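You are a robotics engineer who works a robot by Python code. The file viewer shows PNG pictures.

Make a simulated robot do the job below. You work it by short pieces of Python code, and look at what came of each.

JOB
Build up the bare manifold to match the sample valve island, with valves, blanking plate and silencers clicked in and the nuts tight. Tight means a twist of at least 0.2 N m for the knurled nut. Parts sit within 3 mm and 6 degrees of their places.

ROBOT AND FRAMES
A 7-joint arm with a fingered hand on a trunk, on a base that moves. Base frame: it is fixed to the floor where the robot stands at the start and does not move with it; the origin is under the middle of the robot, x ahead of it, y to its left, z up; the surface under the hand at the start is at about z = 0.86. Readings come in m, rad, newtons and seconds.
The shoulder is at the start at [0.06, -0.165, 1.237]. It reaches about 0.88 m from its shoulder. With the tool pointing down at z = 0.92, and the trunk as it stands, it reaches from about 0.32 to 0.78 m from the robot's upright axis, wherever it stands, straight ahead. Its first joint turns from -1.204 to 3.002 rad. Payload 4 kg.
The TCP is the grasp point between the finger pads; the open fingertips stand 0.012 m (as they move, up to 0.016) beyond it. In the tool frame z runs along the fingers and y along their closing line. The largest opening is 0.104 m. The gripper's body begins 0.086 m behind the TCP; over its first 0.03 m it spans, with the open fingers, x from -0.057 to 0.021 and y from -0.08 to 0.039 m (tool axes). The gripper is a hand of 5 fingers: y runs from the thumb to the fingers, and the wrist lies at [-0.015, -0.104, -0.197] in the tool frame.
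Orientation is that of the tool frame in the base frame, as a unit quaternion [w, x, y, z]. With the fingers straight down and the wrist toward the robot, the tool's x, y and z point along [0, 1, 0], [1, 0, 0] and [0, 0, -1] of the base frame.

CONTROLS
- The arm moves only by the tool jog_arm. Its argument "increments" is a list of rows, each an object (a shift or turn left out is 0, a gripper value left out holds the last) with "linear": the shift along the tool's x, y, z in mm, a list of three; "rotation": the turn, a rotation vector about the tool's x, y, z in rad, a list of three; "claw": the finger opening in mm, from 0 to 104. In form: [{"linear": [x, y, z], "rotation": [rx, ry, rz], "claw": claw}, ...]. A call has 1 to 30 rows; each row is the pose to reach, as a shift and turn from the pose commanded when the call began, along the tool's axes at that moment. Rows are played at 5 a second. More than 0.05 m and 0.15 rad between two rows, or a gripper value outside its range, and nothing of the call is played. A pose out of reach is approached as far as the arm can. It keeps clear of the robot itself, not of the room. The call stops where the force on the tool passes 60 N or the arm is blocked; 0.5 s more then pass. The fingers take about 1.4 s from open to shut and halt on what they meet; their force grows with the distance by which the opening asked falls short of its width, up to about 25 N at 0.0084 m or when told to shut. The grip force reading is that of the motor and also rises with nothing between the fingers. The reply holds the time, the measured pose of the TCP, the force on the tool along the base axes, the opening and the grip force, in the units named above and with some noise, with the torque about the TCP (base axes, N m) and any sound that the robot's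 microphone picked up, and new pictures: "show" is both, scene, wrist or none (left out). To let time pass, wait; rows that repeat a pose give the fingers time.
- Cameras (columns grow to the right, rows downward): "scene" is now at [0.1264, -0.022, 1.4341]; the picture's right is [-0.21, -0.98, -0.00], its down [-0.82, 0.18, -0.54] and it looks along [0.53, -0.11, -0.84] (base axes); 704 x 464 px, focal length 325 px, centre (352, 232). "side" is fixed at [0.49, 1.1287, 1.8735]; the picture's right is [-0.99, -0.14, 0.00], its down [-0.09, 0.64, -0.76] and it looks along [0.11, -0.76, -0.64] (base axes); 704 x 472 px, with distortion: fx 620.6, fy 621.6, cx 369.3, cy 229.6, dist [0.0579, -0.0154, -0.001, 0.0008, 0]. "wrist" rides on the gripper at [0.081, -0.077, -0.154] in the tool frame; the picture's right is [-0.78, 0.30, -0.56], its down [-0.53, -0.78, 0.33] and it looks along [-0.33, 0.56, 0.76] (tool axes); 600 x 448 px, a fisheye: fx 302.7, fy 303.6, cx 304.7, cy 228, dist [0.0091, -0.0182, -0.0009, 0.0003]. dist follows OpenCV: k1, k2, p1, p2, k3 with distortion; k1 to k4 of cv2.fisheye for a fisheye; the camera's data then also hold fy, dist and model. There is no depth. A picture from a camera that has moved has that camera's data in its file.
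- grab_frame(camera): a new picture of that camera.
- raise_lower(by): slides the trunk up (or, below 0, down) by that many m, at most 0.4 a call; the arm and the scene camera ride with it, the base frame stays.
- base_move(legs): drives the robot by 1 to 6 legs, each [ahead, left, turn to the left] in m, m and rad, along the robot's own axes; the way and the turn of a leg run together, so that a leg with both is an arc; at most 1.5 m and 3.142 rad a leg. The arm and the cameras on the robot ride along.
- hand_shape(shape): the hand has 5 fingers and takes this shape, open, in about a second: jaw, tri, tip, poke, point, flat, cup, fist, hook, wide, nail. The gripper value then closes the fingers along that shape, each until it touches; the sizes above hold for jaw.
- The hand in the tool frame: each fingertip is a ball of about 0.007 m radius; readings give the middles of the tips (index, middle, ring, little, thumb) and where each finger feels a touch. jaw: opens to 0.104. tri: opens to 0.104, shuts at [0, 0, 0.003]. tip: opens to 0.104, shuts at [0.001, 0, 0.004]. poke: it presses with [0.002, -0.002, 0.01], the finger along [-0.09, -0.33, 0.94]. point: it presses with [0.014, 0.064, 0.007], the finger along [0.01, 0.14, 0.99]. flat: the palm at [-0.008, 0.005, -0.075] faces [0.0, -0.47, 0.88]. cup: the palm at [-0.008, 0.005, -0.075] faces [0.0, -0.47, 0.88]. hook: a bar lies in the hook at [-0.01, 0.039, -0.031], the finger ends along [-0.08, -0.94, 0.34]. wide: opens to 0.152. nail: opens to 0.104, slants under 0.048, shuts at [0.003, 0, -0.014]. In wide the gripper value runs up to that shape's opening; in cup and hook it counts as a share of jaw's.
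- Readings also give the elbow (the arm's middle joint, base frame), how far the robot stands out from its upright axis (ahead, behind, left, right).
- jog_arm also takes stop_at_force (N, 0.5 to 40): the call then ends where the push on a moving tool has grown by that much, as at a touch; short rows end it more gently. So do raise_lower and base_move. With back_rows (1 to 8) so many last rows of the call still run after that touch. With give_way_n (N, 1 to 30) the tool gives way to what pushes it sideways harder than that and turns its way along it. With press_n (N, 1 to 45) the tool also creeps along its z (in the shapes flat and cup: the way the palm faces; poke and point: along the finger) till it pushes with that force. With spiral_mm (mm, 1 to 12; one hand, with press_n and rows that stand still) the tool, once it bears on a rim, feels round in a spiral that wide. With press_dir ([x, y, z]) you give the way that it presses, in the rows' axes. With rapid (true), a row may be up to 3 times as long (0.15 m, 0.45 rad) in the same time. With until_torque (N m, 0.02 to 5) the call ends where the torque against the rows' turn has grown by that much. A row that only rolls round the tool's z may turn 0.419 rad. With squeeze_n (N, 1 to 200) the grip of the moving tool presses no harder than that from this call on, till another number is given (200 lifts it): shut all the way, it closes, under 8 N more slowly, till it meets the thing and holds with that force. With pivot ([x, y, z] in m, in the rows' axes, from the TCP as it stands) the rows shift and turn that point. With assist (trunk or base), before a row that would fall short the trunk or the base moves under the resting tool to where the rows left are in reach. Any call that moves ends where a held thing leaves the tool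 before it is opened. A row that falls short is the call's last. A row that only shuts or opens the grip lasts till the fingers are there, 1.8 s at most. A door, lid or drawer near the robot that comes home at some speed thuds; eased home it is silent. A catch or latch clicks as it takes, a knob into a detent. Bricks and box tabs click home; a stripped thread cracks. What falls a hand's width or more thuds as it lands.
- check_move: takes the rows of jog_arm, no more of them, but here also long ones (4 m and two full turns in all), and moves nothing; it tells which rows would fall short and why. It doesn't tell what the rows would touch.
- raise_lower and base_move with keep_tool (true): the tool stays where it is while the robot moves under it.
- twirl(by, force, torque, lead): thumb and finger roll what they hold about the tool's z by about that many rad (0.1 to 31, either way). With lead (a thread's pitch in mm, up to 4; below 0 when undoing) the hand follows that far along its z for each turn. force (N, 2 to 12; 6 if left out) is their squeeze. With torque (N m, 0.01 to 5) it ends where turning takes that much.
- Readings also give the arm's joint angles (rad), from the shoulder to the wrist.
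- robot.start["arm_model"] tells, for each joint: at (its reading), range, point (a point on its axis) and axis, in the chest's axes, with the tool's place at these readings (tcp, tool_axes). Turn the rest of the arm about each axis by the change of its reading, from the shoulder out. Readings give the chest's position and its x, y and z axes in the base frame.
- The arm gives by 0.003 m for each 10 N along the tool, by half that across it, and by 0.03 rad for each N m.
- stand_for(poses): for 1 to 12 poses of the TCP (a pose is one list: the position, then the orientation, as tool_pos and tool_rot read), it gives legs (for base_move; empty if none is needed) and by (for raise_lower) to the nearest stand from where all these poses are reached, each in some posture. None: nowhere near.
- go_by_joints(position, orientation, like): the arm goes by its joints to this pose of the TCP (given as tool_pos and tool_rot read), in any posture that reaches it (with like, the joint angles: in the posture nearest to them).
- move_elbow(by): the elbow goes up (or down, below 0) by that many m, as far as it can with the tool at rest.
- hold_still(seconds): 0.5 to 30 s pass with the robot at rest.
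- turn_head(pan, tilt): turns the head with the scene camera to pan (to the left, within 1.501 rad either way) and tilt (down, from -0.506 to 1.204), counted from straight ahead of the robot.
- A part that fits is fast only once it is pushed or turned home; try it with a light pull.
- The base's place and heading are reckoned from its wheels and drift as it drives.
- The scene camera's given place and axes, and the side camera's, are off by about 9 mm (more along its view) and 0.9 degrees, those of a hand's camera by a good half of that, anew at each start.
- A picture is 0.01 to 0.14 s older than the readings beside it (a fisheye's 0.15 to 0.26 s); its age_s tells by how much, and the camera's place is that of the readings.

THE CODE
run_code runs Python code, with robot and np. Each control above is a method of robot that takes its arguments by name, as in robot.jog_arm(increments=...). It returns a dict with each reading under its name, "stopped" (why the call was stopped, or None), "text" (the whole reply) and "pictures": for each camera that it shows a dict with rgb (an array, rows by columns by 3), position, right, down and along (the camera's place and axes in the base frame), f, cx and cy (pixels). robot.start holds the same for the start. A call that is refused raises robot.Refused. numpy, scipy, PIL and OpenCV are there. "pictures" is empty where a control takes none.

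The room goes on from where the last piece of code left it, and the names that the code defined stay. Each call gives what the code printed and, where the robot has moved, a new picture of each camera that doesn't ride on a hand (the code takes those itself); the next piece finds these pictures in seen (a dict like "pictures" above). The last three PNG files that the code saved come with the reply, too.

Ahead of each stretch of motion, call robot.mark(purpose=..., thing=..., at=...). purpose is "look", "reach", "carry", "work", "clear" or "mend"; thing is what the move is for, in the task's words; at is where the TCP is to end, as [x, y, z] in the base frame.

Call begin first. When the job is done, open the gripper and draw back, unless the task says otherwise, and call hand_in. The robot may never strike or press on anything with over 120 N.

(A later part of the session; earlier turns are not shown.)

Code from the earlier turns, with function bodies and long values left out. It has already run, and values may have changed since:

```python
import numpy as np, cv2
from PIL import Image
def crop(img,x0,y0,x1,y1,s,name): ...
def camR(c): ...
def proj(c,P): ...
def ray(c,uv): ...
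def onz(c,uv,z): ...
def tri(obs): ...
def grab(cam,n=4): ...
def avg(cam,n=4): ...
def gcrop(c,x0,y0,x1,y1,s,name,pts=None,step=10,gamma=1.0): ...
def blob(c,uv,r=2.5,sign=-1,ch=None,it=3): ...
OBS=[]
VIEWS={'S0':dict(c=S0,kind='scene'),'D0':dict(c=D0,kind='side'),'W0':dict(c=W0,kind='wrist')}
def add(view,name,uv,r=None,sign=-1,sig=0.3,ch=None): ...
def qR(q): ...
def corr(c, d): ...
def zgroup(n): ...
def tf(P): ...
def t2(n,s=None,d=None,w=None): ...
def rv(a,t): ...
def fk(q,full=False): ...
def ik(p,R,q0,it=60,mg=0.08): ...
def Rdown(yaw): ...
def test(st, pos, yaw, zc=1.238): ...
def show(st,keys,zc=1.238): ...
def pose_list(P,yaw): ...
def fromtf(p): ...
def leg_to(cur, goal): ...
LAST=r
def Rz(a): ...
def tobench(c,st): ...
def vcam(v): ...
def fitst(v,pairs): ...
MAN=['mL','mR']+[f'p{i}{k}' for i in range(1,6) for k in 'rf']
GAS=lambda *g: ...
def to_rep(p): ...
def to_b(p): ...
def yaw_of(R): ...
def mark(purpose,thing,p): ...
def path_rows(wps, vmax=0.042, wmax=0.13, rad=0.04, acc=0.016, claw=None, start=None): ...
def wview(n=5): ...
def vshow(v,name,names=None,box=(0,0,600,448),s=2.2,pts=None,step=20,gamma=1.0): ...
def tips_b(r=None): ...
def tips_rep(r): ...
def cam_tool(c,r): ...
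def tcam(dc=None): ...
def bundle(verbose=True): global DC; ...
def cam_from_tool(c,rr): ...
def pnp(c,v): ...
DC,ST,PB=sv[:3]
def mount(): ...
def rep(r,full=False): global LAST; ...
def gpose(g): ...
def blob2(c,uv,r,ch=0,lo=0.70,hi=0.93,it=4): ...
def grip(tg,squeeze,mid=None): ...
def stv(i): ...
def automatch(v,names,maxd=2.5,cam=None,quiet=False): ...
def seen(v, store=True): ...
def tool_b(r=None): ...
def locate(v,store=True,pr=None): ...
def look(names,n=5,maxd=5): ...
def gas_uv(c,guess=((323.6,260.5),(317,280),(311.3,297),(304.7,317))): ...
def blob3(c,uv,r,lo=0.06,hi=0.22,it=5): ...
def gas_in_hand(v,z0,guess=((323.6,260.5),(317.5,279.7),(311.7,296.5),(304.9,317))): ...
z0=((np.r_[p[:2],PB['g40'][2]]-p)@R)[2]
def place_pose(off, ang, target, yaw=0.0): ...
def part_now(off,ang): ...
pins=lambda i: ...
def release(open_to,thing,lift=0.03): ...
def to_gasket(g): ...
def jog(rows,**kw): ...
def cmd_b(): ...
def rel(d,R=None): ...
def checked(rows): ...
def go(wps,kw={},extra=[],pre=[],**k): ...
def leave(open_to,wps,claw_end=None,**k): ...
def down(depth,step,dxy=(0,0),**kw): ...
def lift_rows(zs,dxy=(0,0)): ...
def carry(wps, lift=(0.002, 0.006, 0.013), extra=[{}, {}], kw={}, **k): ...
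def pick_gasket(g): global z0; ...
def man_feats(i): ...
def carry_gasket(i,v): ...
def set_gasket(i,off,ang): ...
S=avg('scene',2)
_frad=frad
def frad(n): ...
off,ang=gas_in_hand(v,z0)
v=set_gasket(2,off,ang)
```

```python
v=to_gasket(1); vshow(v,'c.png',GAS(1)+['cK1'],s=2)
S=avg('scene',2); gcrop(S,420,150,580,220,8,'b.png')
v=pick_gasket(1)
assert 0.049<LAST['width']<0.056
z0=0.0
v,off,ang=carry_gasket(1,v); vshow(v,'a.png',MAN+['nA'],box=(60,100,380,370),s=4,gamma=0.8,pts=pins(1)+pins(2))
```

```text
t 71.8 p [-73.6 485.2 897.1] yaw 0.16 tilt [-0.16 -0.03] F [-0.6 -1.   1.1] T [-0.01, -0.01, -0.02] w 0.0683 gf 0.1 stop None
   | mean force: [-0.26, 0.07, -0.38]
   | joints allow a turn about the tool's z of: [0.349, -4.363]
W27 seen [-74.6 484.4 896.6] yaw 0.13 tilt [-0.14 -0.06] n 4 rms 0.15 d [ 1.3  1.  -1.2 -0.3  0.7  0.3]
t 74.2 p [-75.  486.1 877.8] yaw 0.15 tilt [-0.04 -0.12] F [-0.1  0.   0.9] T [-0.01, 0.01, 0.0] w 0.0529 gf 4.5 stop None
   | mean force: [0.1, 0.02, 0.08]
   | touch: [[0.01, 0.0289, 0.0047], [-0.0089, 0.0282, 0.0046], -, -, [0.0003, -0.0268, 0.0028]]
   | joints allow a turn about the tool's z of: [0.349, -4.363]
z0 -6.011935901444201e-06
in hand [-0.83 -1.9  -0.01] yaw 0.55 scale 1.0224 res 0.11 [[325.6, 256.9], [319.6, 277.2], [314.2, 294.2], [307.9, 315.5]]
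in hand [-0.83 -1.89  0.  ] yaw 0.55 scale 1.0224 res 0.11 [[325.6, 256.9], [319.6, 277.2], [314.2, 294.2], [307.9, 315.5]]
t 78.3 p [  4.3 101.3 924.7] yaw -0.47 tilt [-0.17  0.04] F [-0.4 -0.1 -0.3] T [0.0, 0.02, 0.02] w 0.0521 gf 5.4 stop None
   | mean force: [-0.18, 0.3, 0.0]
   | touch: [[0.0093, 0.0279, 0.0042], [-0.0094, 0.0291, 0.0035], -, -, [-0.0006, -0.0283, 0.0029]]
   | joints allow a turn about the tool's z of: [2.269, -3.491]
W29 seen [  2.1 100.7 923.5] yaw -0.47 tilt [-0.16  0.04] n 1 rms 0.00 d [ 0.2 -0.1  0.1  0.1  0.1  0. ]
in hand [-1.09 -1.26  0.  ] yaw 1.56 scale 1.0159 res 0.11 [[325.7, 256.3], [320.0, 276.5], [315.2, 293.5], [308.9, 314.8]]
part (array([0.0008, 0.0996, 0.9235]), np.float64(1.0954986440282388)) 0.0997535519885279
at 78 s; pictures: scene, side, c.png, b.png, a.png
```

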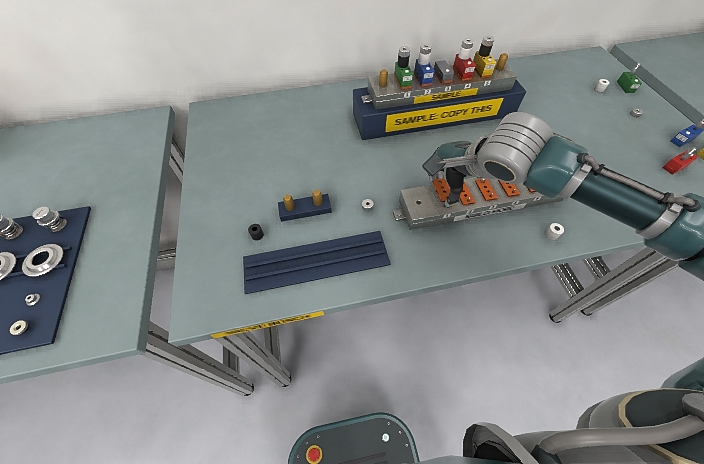

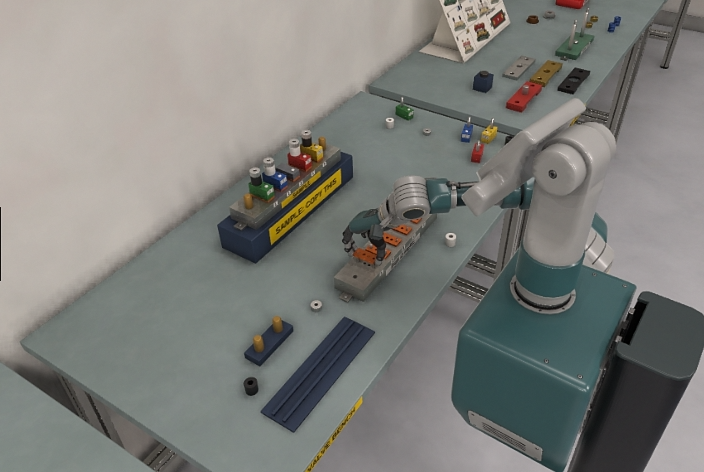

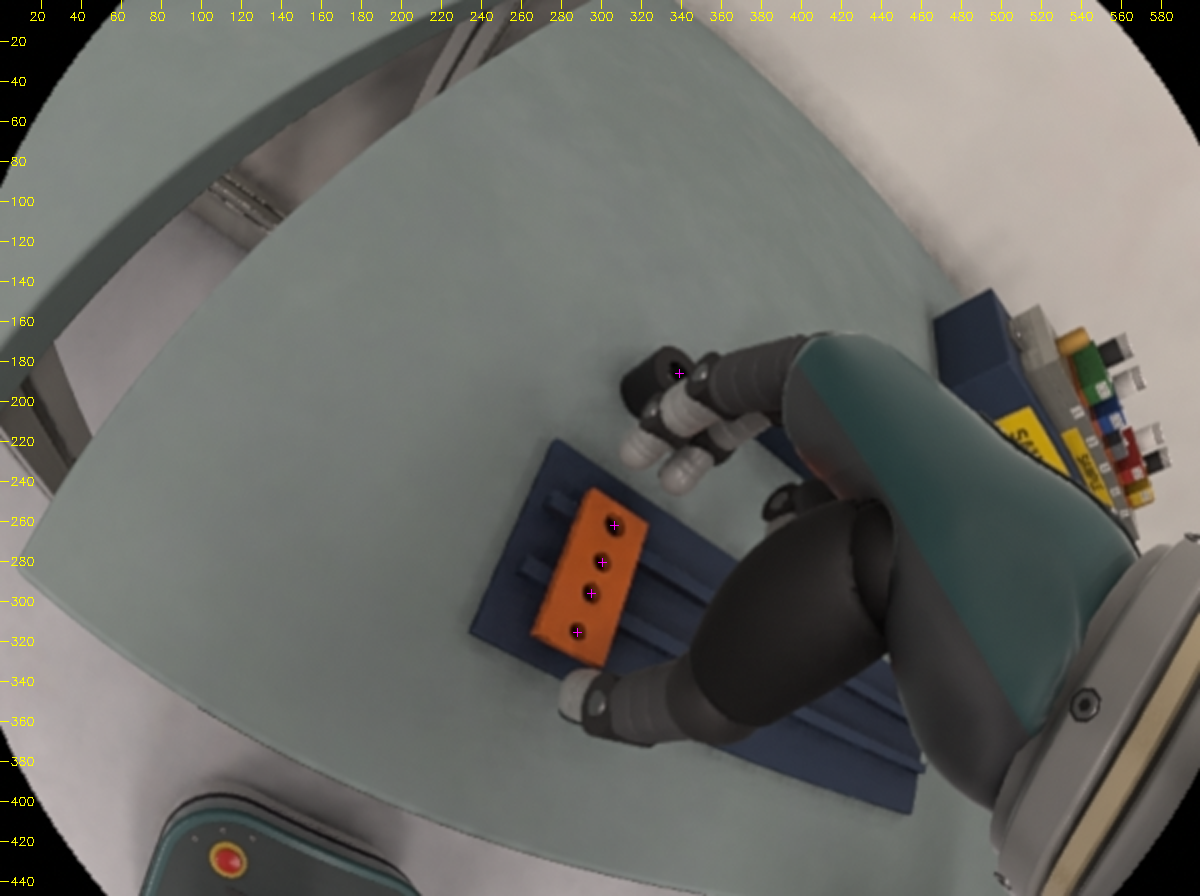

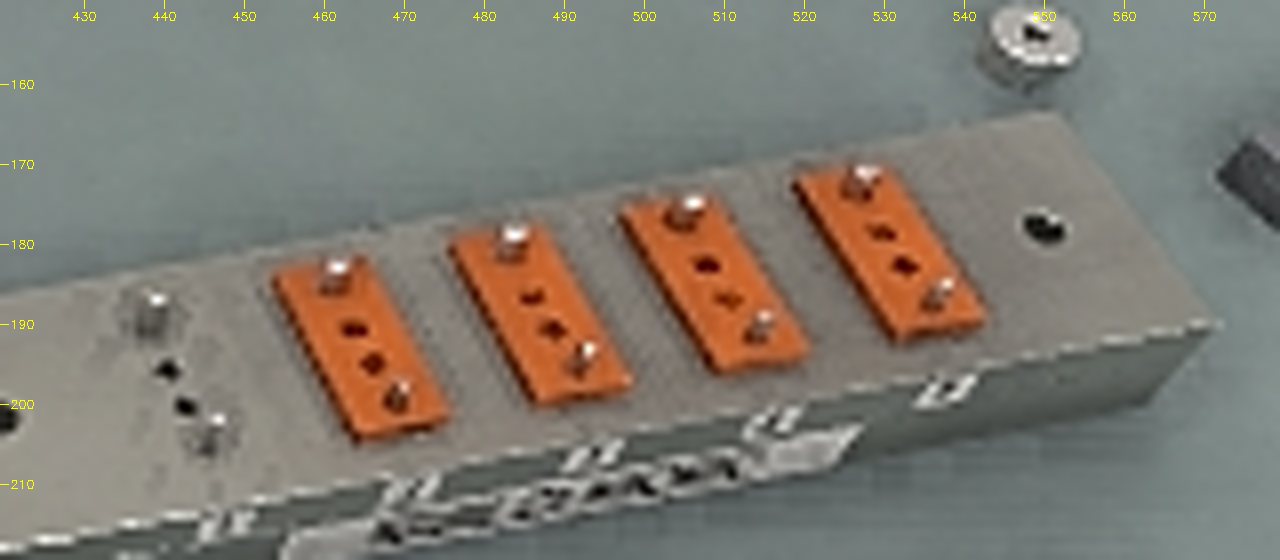

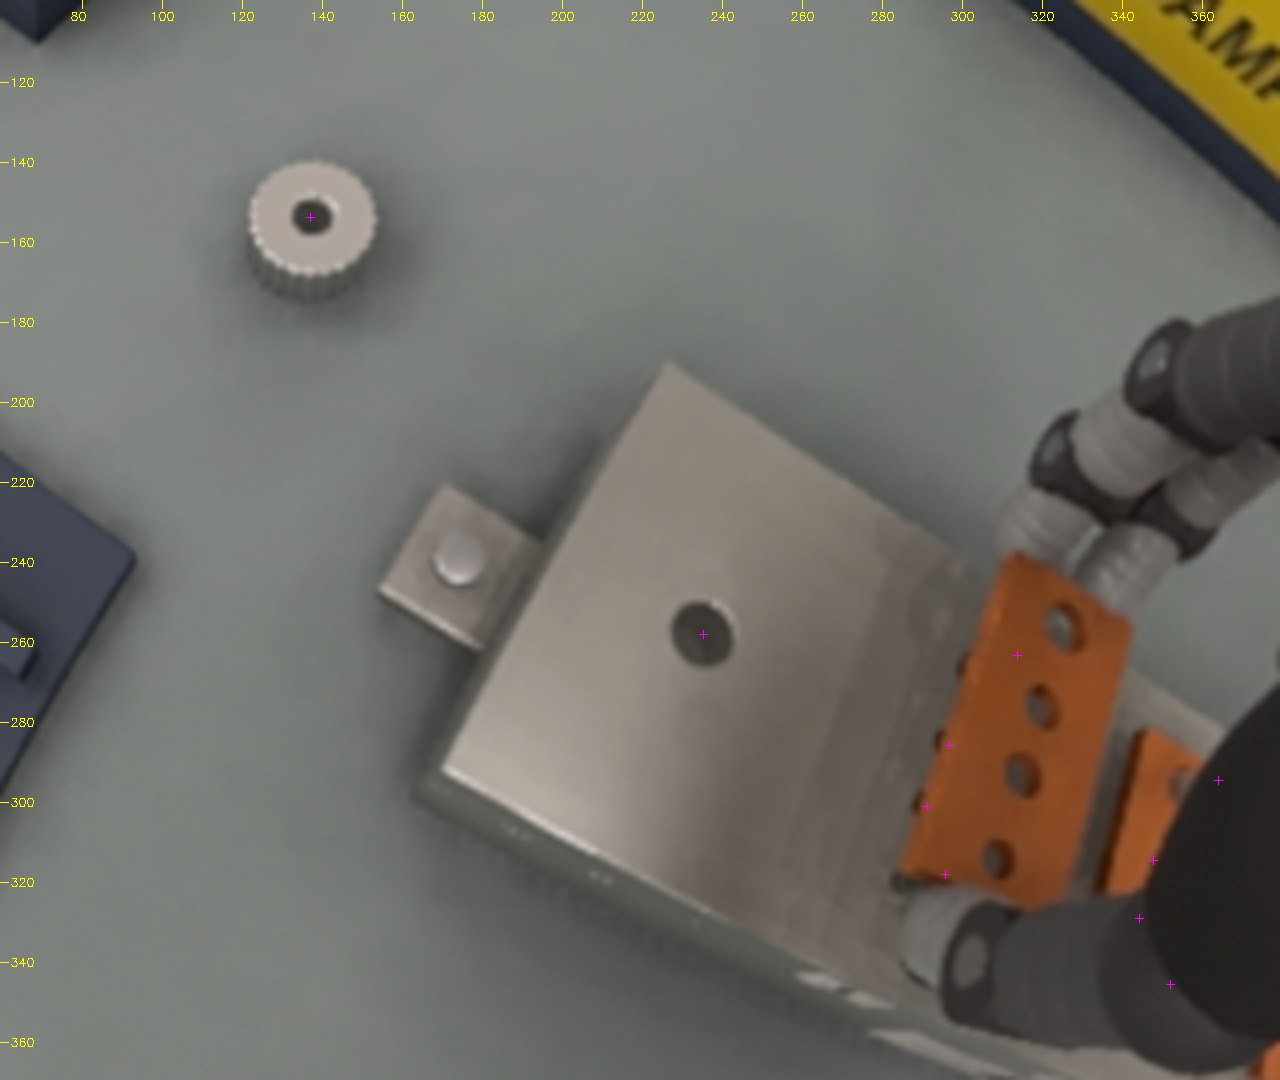

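```python
off,ang=gas_in_hand(v,-0.001); print(part_now(off,ang))
v=set_gasket(1,off,ang); vshow(v,'a.png',box=(240,200,380,370),s=5,gamma=0.8)
for v_ in ('W2','W5','W15','W19'):
    c=vcam(v_); print(v_,proj(c,[(0.0594,0.4075,0.9115),(0.0595,0.3483,0.9115)]))
gcrop(VIEWS['W5']['c'],170,20,330,170,7,'b.png',gamma=0.8)
gcrop(VIEWS['W15']['c'],220,30,380,190,7,'c.png',gamma=0.8)
```

```text
in hand [-0.5 -1.8 -1. ] yaw 1.56 scale 1.0090 res 0.11 [[325.7, 256.3], [320.0, 276.5], [315.2, 293.5], [308.9, 314.8]]
(array([0.0003, 0.1002, 0.9245]), np.float64(1.0954986440282317))
t 80.0 p [  1.3 100.6 909. ] yaw -1.31 tilt [-0.21  0.06] F [-1.  -1.1  0.4] T [0.01, 0.03, 0.02] w 0.0521 gf 4.8 stop None
   | touch: [[0.0101, 0.0281, 0.0038], [-0.0087, 0.0281, 0.004], -, -, [-0.0001, -0.0284, 0.0027]]
   | joints allow a turn about the tool's z of: [2.269, -3.491]
W2 [[219.7682  65.9941]
 [275.3658 105.754 ]]
W5 [[228.9136  57.8011]
 [285.8095  98.5512]]
W15 [[282.7473  68.9254]
 [340.3837 114.8109]]
W19 [[346.5121 130.7654]
 [394.6973 173.976 ]]
at 80 s; pictures: scene, side, a.png, b.png, c.png
```

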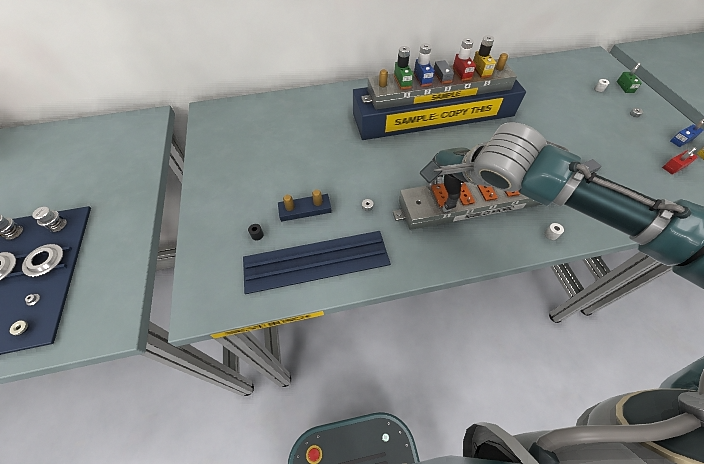

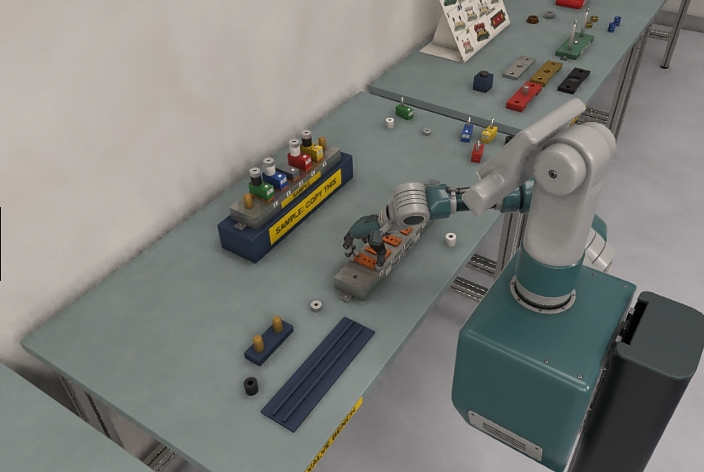

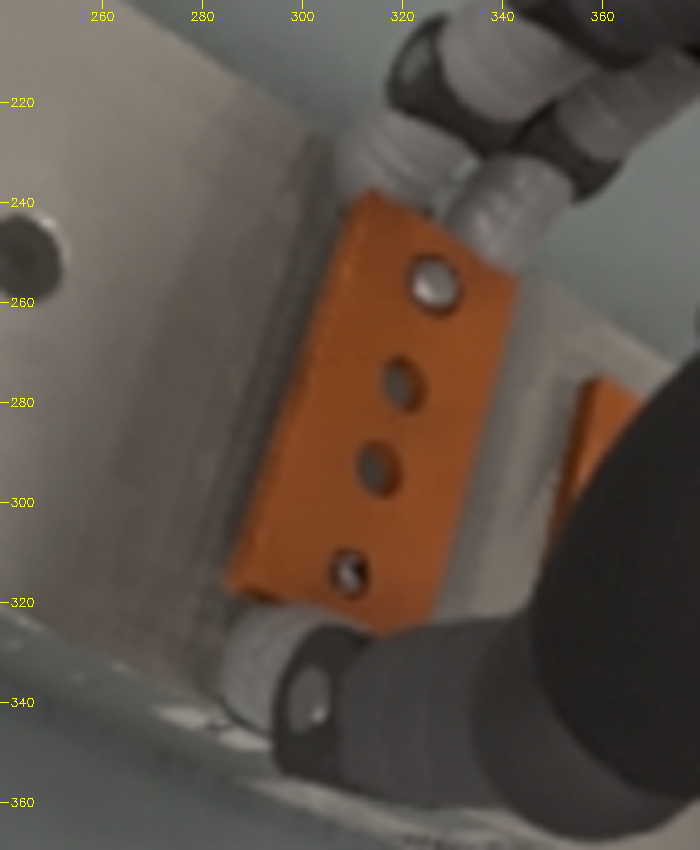

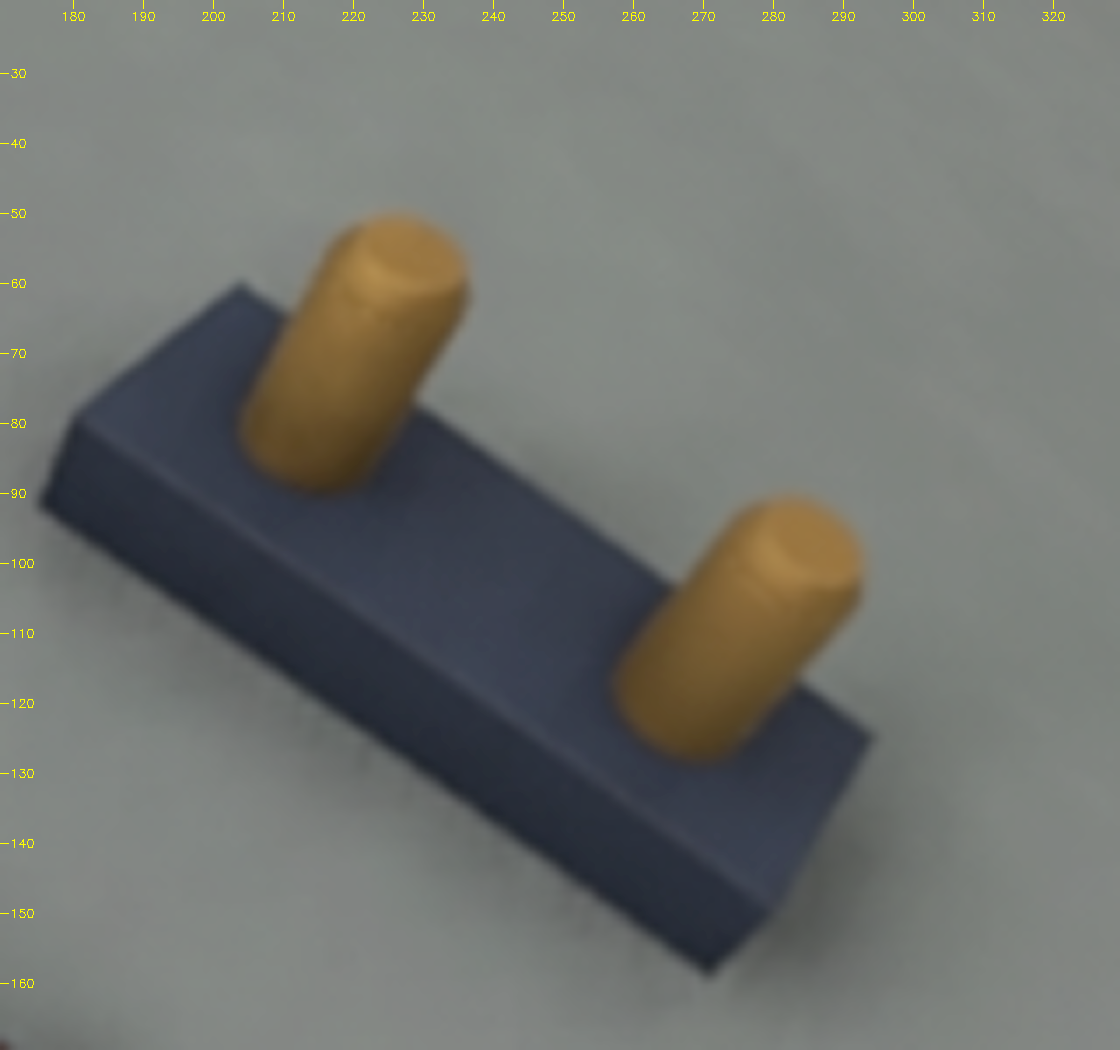

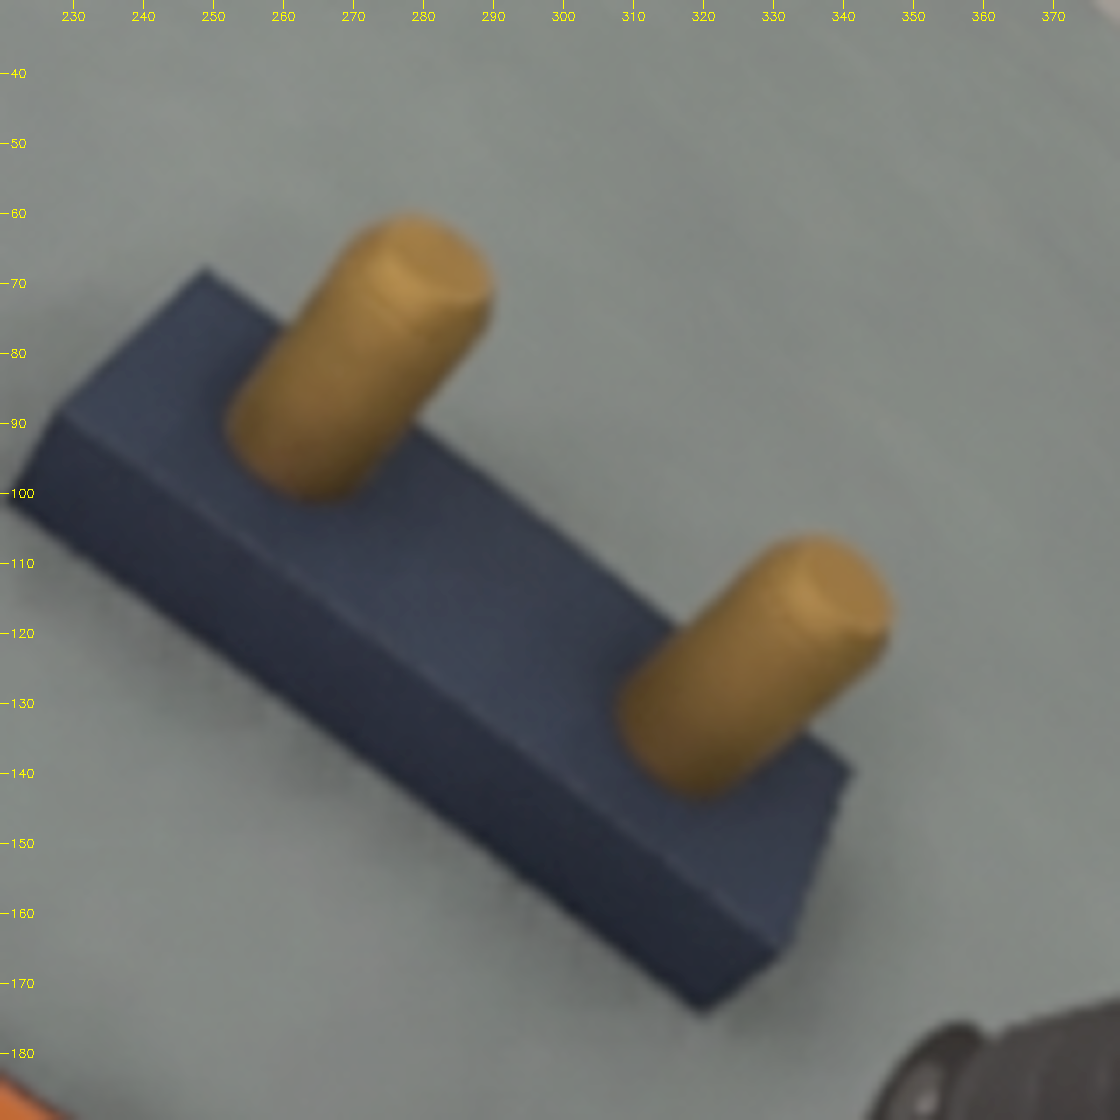

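```python
def trv(n,*obs):
    P,e=tri([(vcam(v_),np.array(uv,float)) for v_,uv in obs]); print(n,np.round(P*1000,1),e); return P
s1=trv('s1',('W5',(228.3,56.3)),('W15',(281.5,66.7)),('S0',(135.8,136.3)),('D0',(257,337.3)))
s2=trv('s2',('W5',(284.5,97.3)),('W15',(339.3,113)),('S0',(158.3,139.8)),('D0',(276,318.2)))
hc=trv('holder FR top',('W5',(280,149.3)),('W15',(332,165)),('S0',(170.8,157.3)),('D0',(292.3,325.3)))
trv('holder FR bot',('W5',(271,159.3)),('W15',(320,175.3)),('S0',(174,162.2)),('D0',(293,330.3)))
print(onz(vcam('W5'),[(214,81),(267.8,119)],hc[2]),onz(vcam('W15'),[(263,92),(319,133.5)],hc[2]))
p,R=tool_b(); tg=s2+[0.001,0,0.018]
mark('reach','silencer',s2-[0,0,0.012])
leave(66,[(p+[0,0,0.055],0,0.035),(np.r_[tg[:2],0.96],0,0.03),(tg,0)],claw_end=40,acc=0.012)
v=wview(3); vshow(v,'a.png',pts=[s1,s2,hc],box=(160,140,400,380),s=4,gamma=0.8)
S=avg('scene',2); gcrop(S,400,150,580,230,7,'b.png')
```

```text
s1 [ 59.7 408.9 912.1] [array([-0.3,  0. ]), array([0.4, 0.6]), array([-0.1, -0.4]), array([0.1, 0.3])]
s2 [ 59.8 349.6 911.8] [array([ 0.4, -0.1]), array([0.3, 0.4]), array([-0. , -0.1]), array([-0. ,  0.3])]
holder FR top [ 41.3 324.5 878.2] [array([ 0.6, -0.2]), array([-0.2,  0.5]), array([-0.1,  0.2]), array([-0.3, -0.1])]
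holder FR bot [ 40.9 324.3 861.6] [array([ 0.6, -0.2]), array([ 0.4, -0.6]), array([-0. ,  0.4]), array([-0.1,  0.1])]
[[0.063  0.4101 0.8782]
 [0.0633 0.3489 0.8782]] [[0.0632 0.409  0.8782]
 [0.065  0.3472 0.8782]]
t 83.8 p [ 62.7 348.5 928.5] yaw -0.04 tilt [-0.03  0.09] F [ 0.8  0.6 -0.1] T [0.02, 0.01, 0.04] w 0.0393 gf 0.1 stop None
   | mean force: [-0.13, -0.49, 0.18]
   | joints allow a turn about the tool's z of: [2.094, -3.665]
at 84 s; pictures: scene, side, a.png, b.png
```

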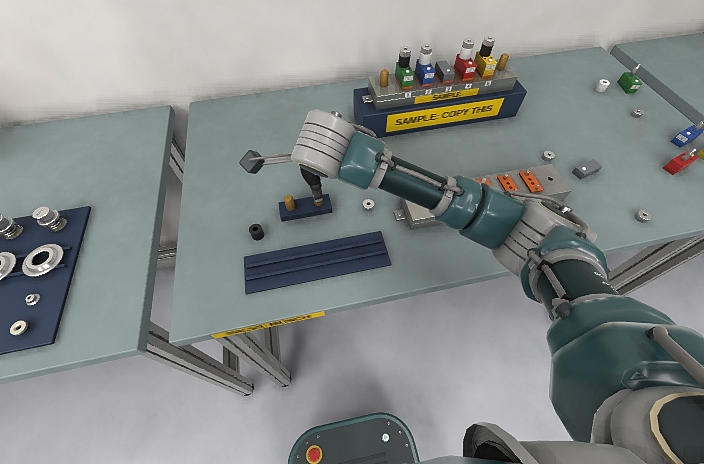

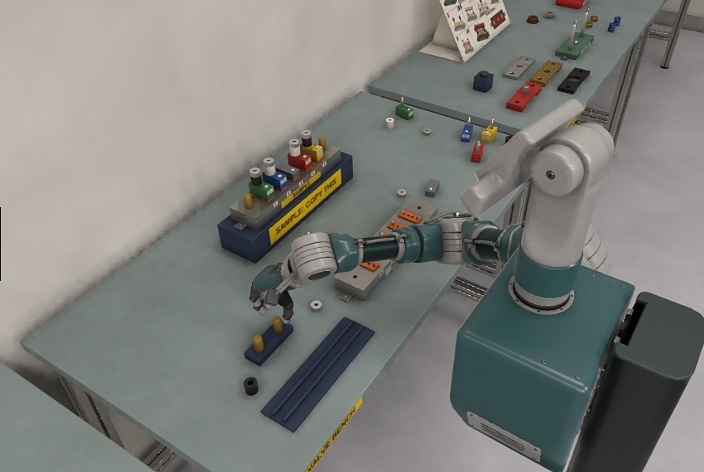

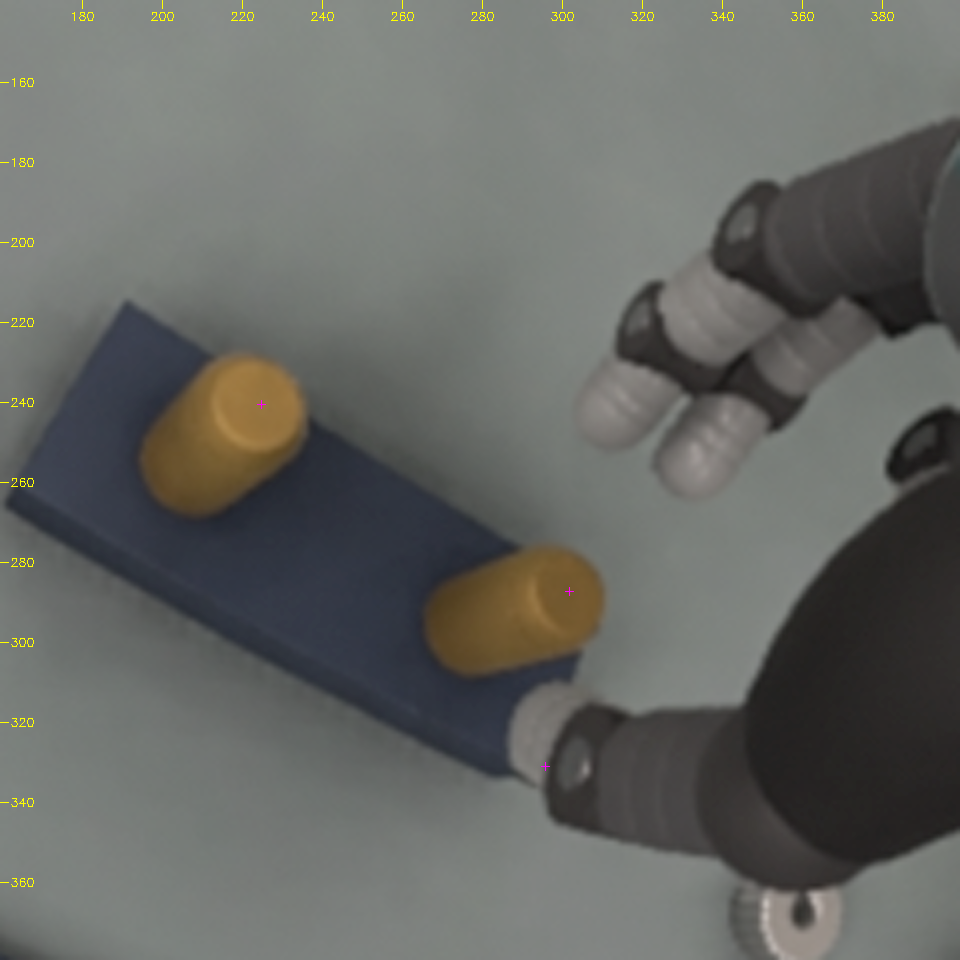

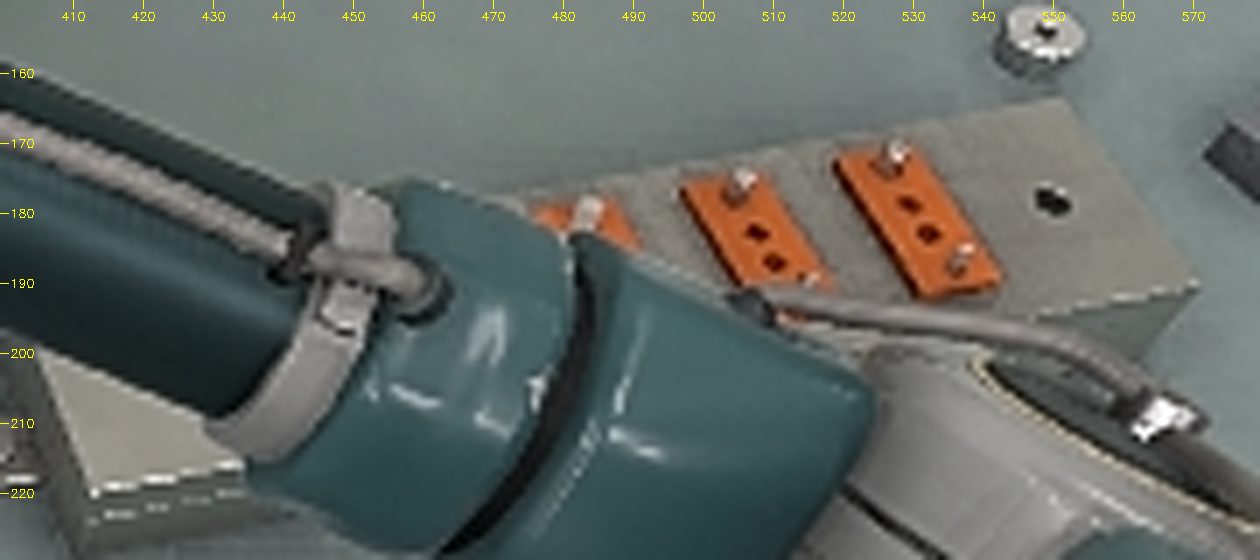

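```python
trv('s1 bottom',('W5',(214,81)),('W15',(263,92)),(v,(207.3,255.3))); trv('s2 bottom',('W5',(267.8,119)),('W15',(319,133.5)),(v,(278.5,294.8)))
PB['s1']=s1;PB['s2']=s2
OBS+= [(v,'s1',np.array([224.5,240.3]),0.5),(v,'s2',np.array([302,287.8]),0.5)]
locate(v)
tg=s2+[0.0015,0,-0.012]
go([(tg+[0,0,0.018],0,0.005),(tg,0)],vmax=0.010,acc=0.006,extra=[{'claw':28},{'claw':0}],kw=dict(squeeze_n=15)); print(LAST['fingertips'])
v=wview(3); vshow(v,'a.png',pts=[s1,s2,hc],box=(200,190,380,370),s=6,gamma=0.8)
```

```text
s1 bottom [ 57.9 409.3 882.3] [array([-0.5,  0.1]), array([-0.5, -0.3]), array([1.3, 0.2])]
s2 bottom [ 59.6 349.1 881.6] [array([ 0.1, -0.2]), array([-1., -0.]), array([1.1, 0.3])]
W31 seen [ 61.  348.9 927.1] yaw -0.02 tilt [-0.03  0.09] n 2 rms 0.17 d [-0.1  0.1  1.   0.2 -0.1 -0.3]
t 87.0 p [ 62.2 350.  902.5] yaw 0.01 tilt [0.05 0.09] F [ 0.7 -0.6 -0.5] T [0.0, 0.0, -0.04] w 0.0093 gf 10.5 stop None
   | mean force: [0.04, 0.17, 0.03]
   | touch: [[0.0049, 0.0047, 0.004], [-0.0071, 0.0083, 0.0042], -, -, [-0.0011, -0.0091, 0.0033]]
   | joints allow a turn about the tool's z of: [0.873, -3.665]
[[0.0087, 0.0081, 0.0037], [-0.0089, 0.0131, 0.0045], [-0.0251, -0.0061, -0.0572], [-0.038, -0.0083, -0.0633], [-0.0005, -0.0155, 0.0035]]
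at 87 s; pictures: scene, side, a.png
```

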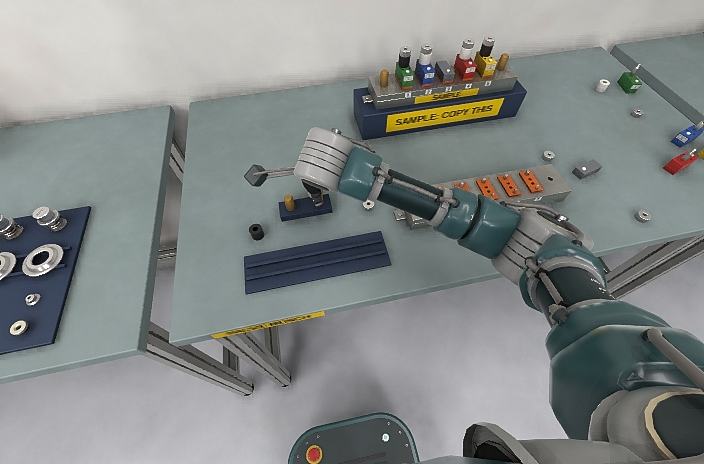

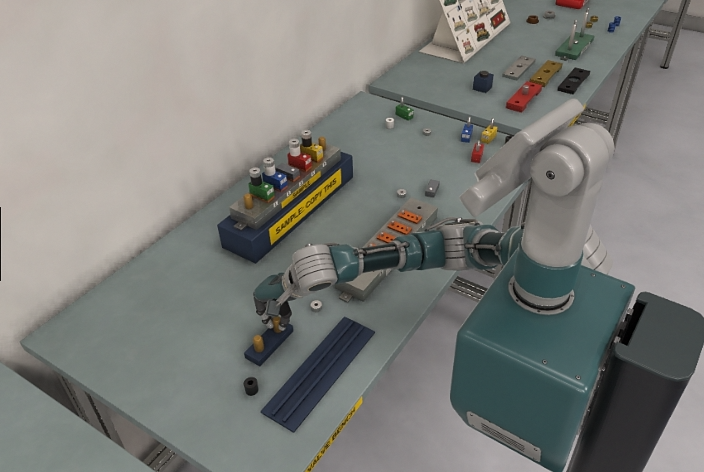

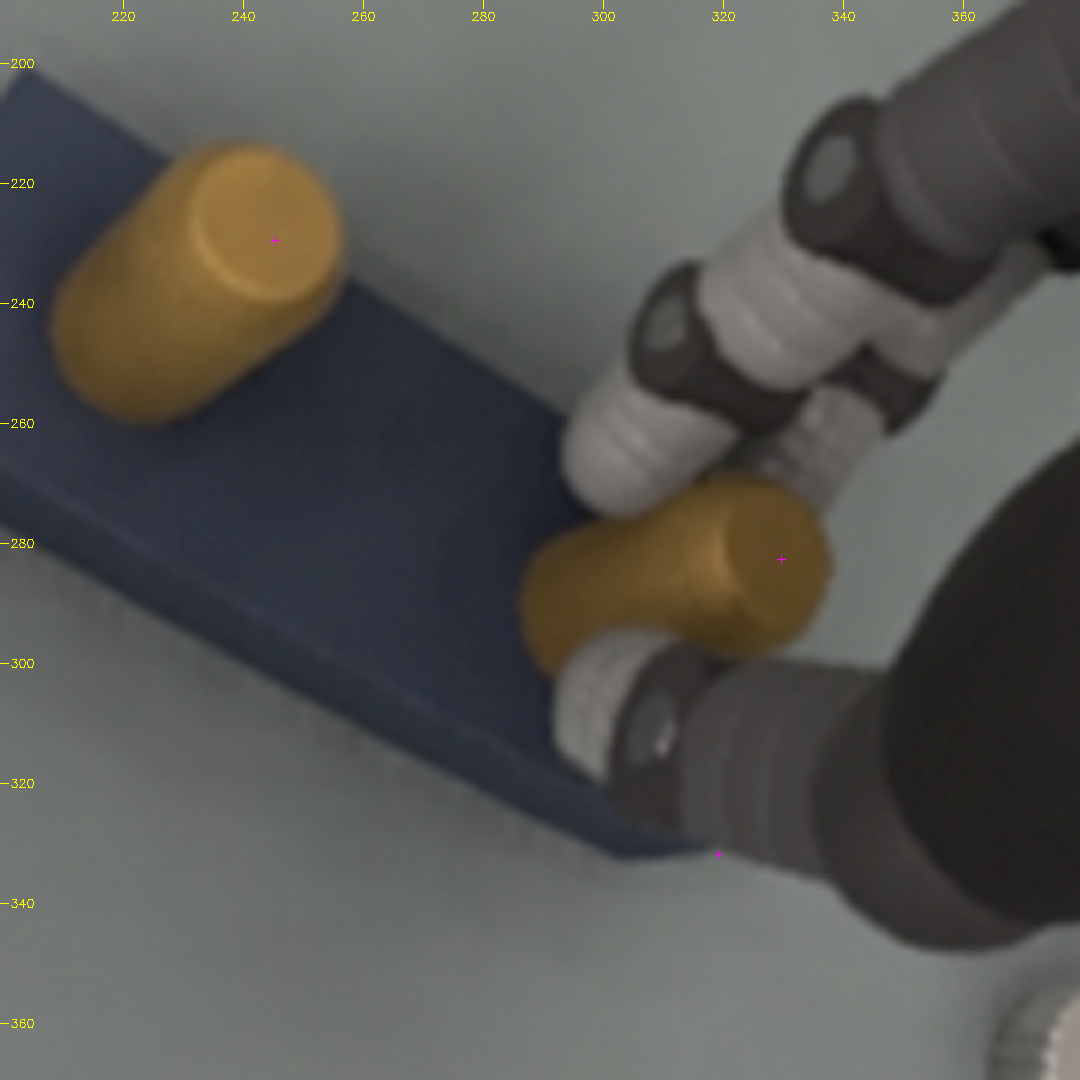

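```python
OBS+= [(v,'s1',np.array([244.6,226.3]),0.5)]; locate(v)
p,R=tool_b(); zs=((s2-p)@R)[2]; top=onz(tcam(),(329,281.7),zs)[0]; print('top in hand',top)
tp,tR=place_pose(top,0,PB['mR']+[0,0,0.0495+0.010])
mark('carry','silencer',tp-[0,0,0.028])
carry([(np.r_[p[:2],0.985],0,0.04),(tp+[0,0,0.03],0,0.03),(tp,0)],lift=(0.003,0.009,0.017,0.027),acc=0.013); print(LAST['fingertips'])
v=wview(4); vshow(v,'a.png',['mR'],pts=pins(5)+pins(4)+pins(3),box=(100,140,380,370),s=4.5,gamma=0.8)
S=avg('scene',3); gcrop(S,510,130,600,200,10,'b.png')
D=avg('side',3); gcrop(D,385,165,455,230,12,'c.png')
```

```text
W32 seen [ 60.6 350.6 900.6] yaw 0.00 tilt [0.04 0.08] n 1 rms 0.03 d [ 0.4  1.6  0.1 -0.3  0.1 -0.1]
top in hand [-0.0013 -0.0017 -0.0112]
t 92.3 p [   3.3 -145.7  948.4] yaw -0.46 tilt [-0.03 -0.2 ] F [0.5 0.1 0.4] T [-0.01, 0.03, 0.0] w 0.0083 gf 10.4 stop None
   | mean force: [0.12, -0.27, -0.59]
   | touch: [[0.0055, 0.0061, 0.0041], [-0.0059, 0.009, 0.0039], -, -, [0.0004, -0.0089, 0.003]]
   | joints allow a turn about the tool's z of: [3.142, -1.396]
[[0.0087, 0.0081, 0.0037], [-0.0082, 0.013, 0.0034], [-0.0241, -0.0042, -0.0663], [-0.0367, -0.0045, -0.0702], [0.0, -0.0144, 0.0026]]
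at 92 s; pictures: scene, side, a.png, b.png, c.png
```

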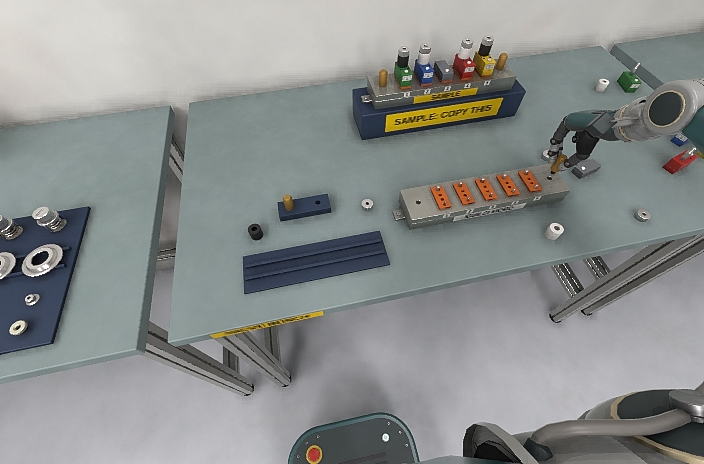

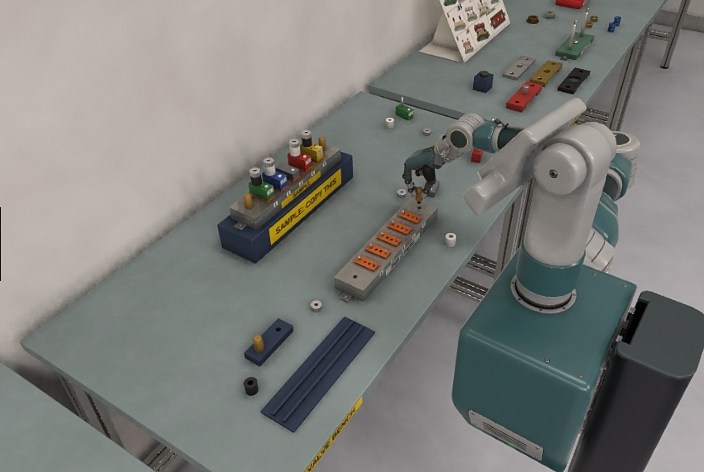

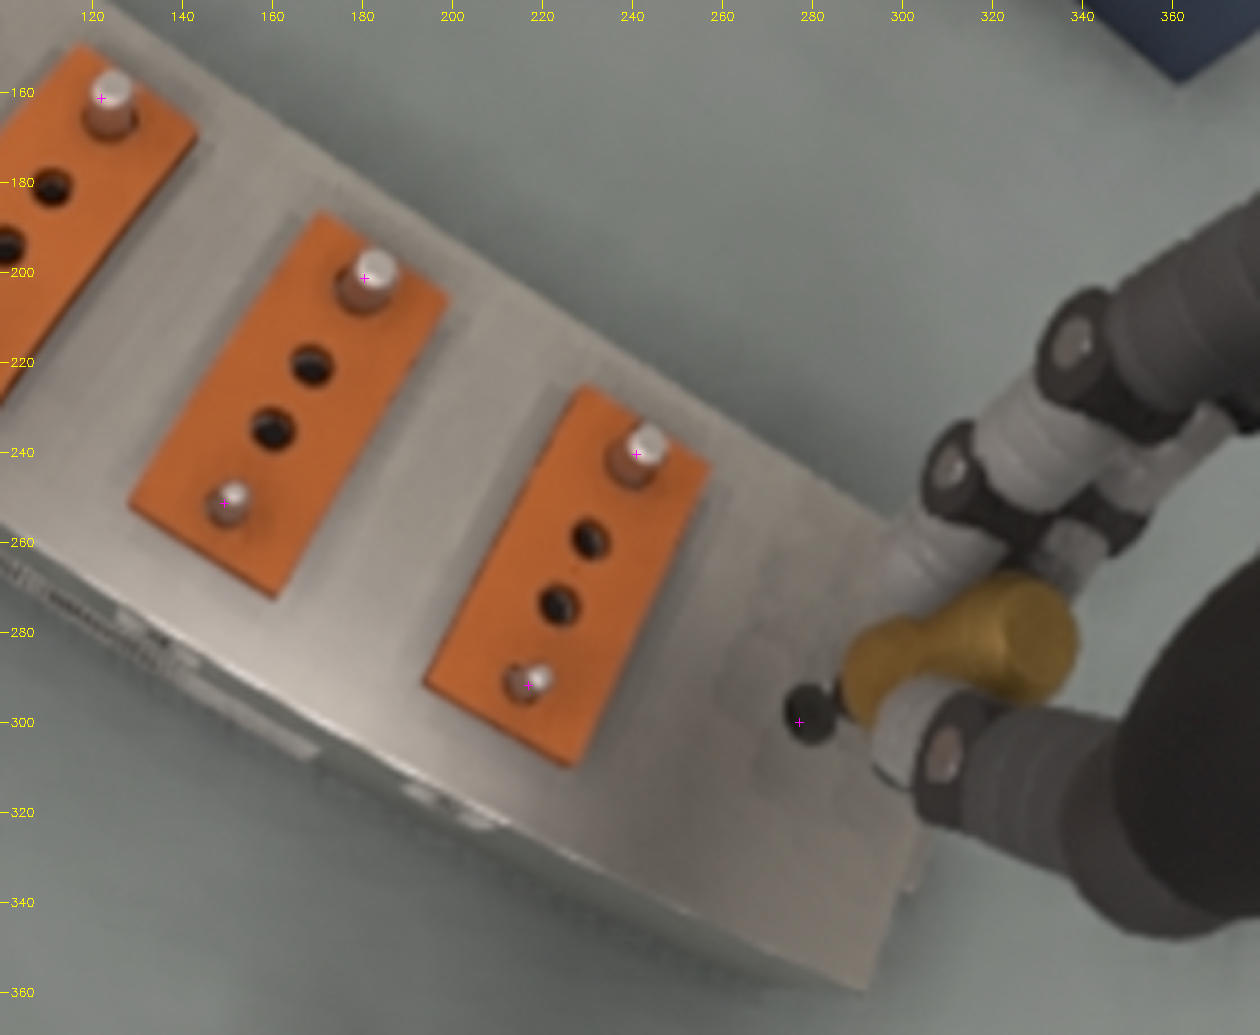

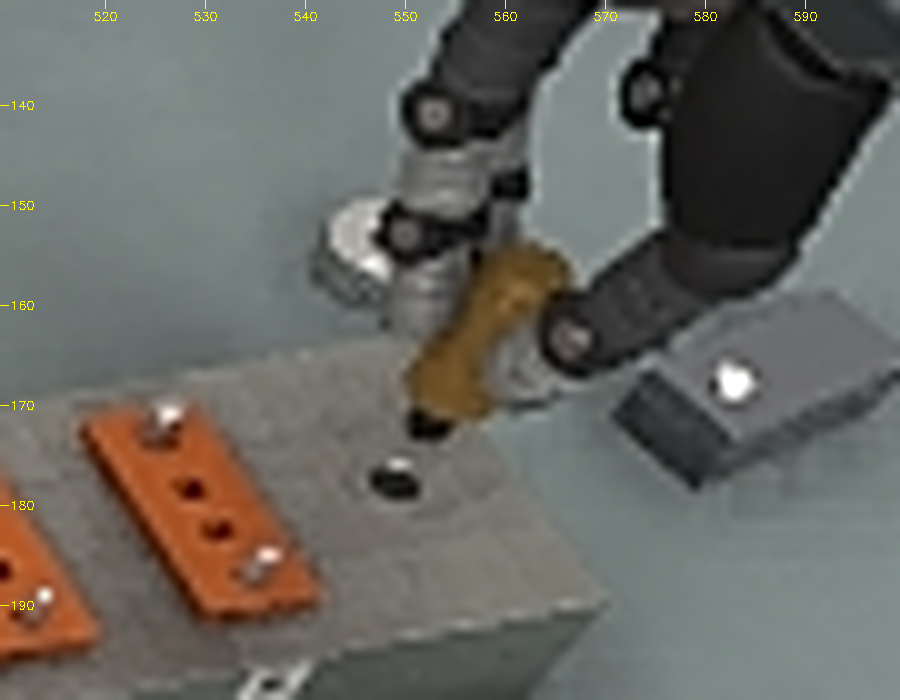

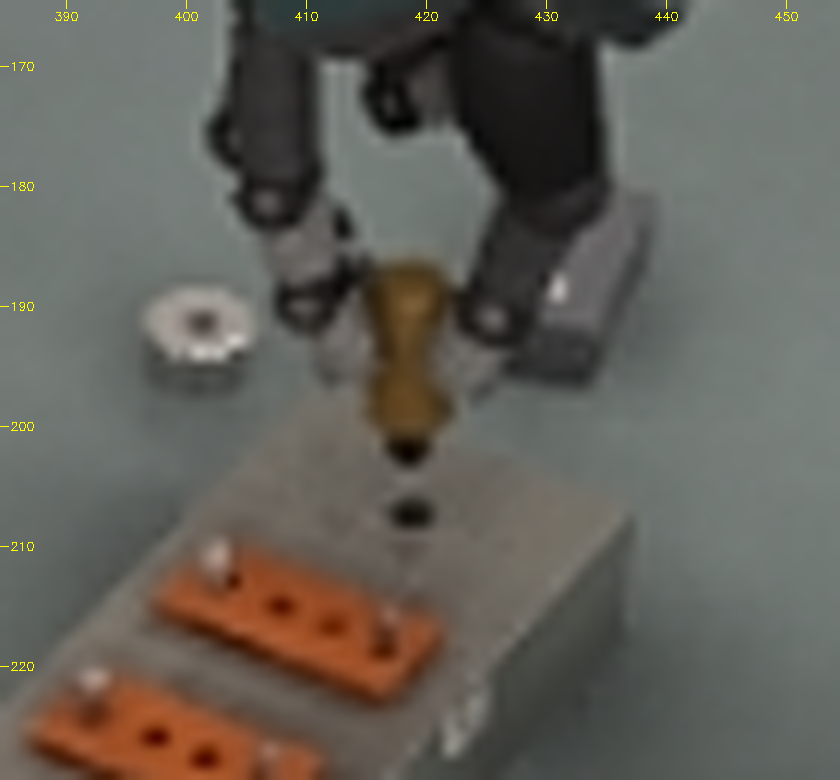

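```python
for i in range(1,6): PB[f'q{i}r']=np.array(pins(i)[0]); PB[f'q{i}f']=np.array(pins(i)[1])
def manual(v,d,sig=0.5):
    OBS[:]=[o for o in OBS if not(o[0]==v and o[1] in d)]
    for n,uv in d.items(): OBS.append((v,n,np.array(uv,float),sig))
manual(v,{'q5r':(243.3,238.3),'q5f':(219,290.3),'q4r':(183,199),'q4f':(151.5,249.6),'q3r':(124,159)}); manual(v,{'mR':(279.4,298)},0.3); locate(v)
def circ(cen,r,ax=(0,0,1),n=48):
    ax=np.array(ax,float);ax/=np.linalg.norm(ax); a=np.cross(ax,[0,1,0]);a/=np.linalg.norm(a);b=np.cross(ax,a); t=np.linspace(0,2*np.pi,n)
    return np.array(cen)+r*(np.cos(t)[:,None]*a+np.sin(t)[:,None]*b)
def overlay(img,curves,box,s,name,gamma=0.8,step=10):
    im=gcrop(img,*box,s,None,gamma=gamma,step=step)
    for uv in curves:
        q=((uv-[max(0,int(box[0])),max(0,int(box[1]))]+0.5)*s-0.5)
        cv2.polylines(im,[np.round(q*8).astype(np.int32)],False,(0,255,255),1,cv2.LINE_AA,3)
    if name: Image.fromarray(im).save(name)
    return im
tc=tcam()
def sil_curves(top,ax=(0,0,1)):
    ax=np.array(ax,float); return [proj(tc,circ(top+ax*h,r,ax)) for h,r in((0,0.0067),(0.0045,0.009),(0.031,0.009),(0.042,0.0047))]
t2_=onz(tc,(329.8,281),zs)[0]; print(top,t2_)
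a=overlay(VIEWS['W32']['c'],sil_curves(top),(270,255,350,325),9,None,gamma=0.6)
b=overlay(VIEWS[v]['c'],sil_curves(t2_),(270,255,350,325),9,None,gamma=0.6)
Image.fromarray(np.hstack([a,b])).save('a.png')
```

```text
W33 seen [   1.8 -144.8  946.8] yaw -0.50 tilt [-0.09 -0.21] n 6 rms 0.25 d [-1.6  1.2  0.1 -1.2 -0.2 -0. ]
[-0.0013 -0.0017 -0.0112] [-0.0017 -0.001  -0.0112]
at 92 s; pictures: a.png
```

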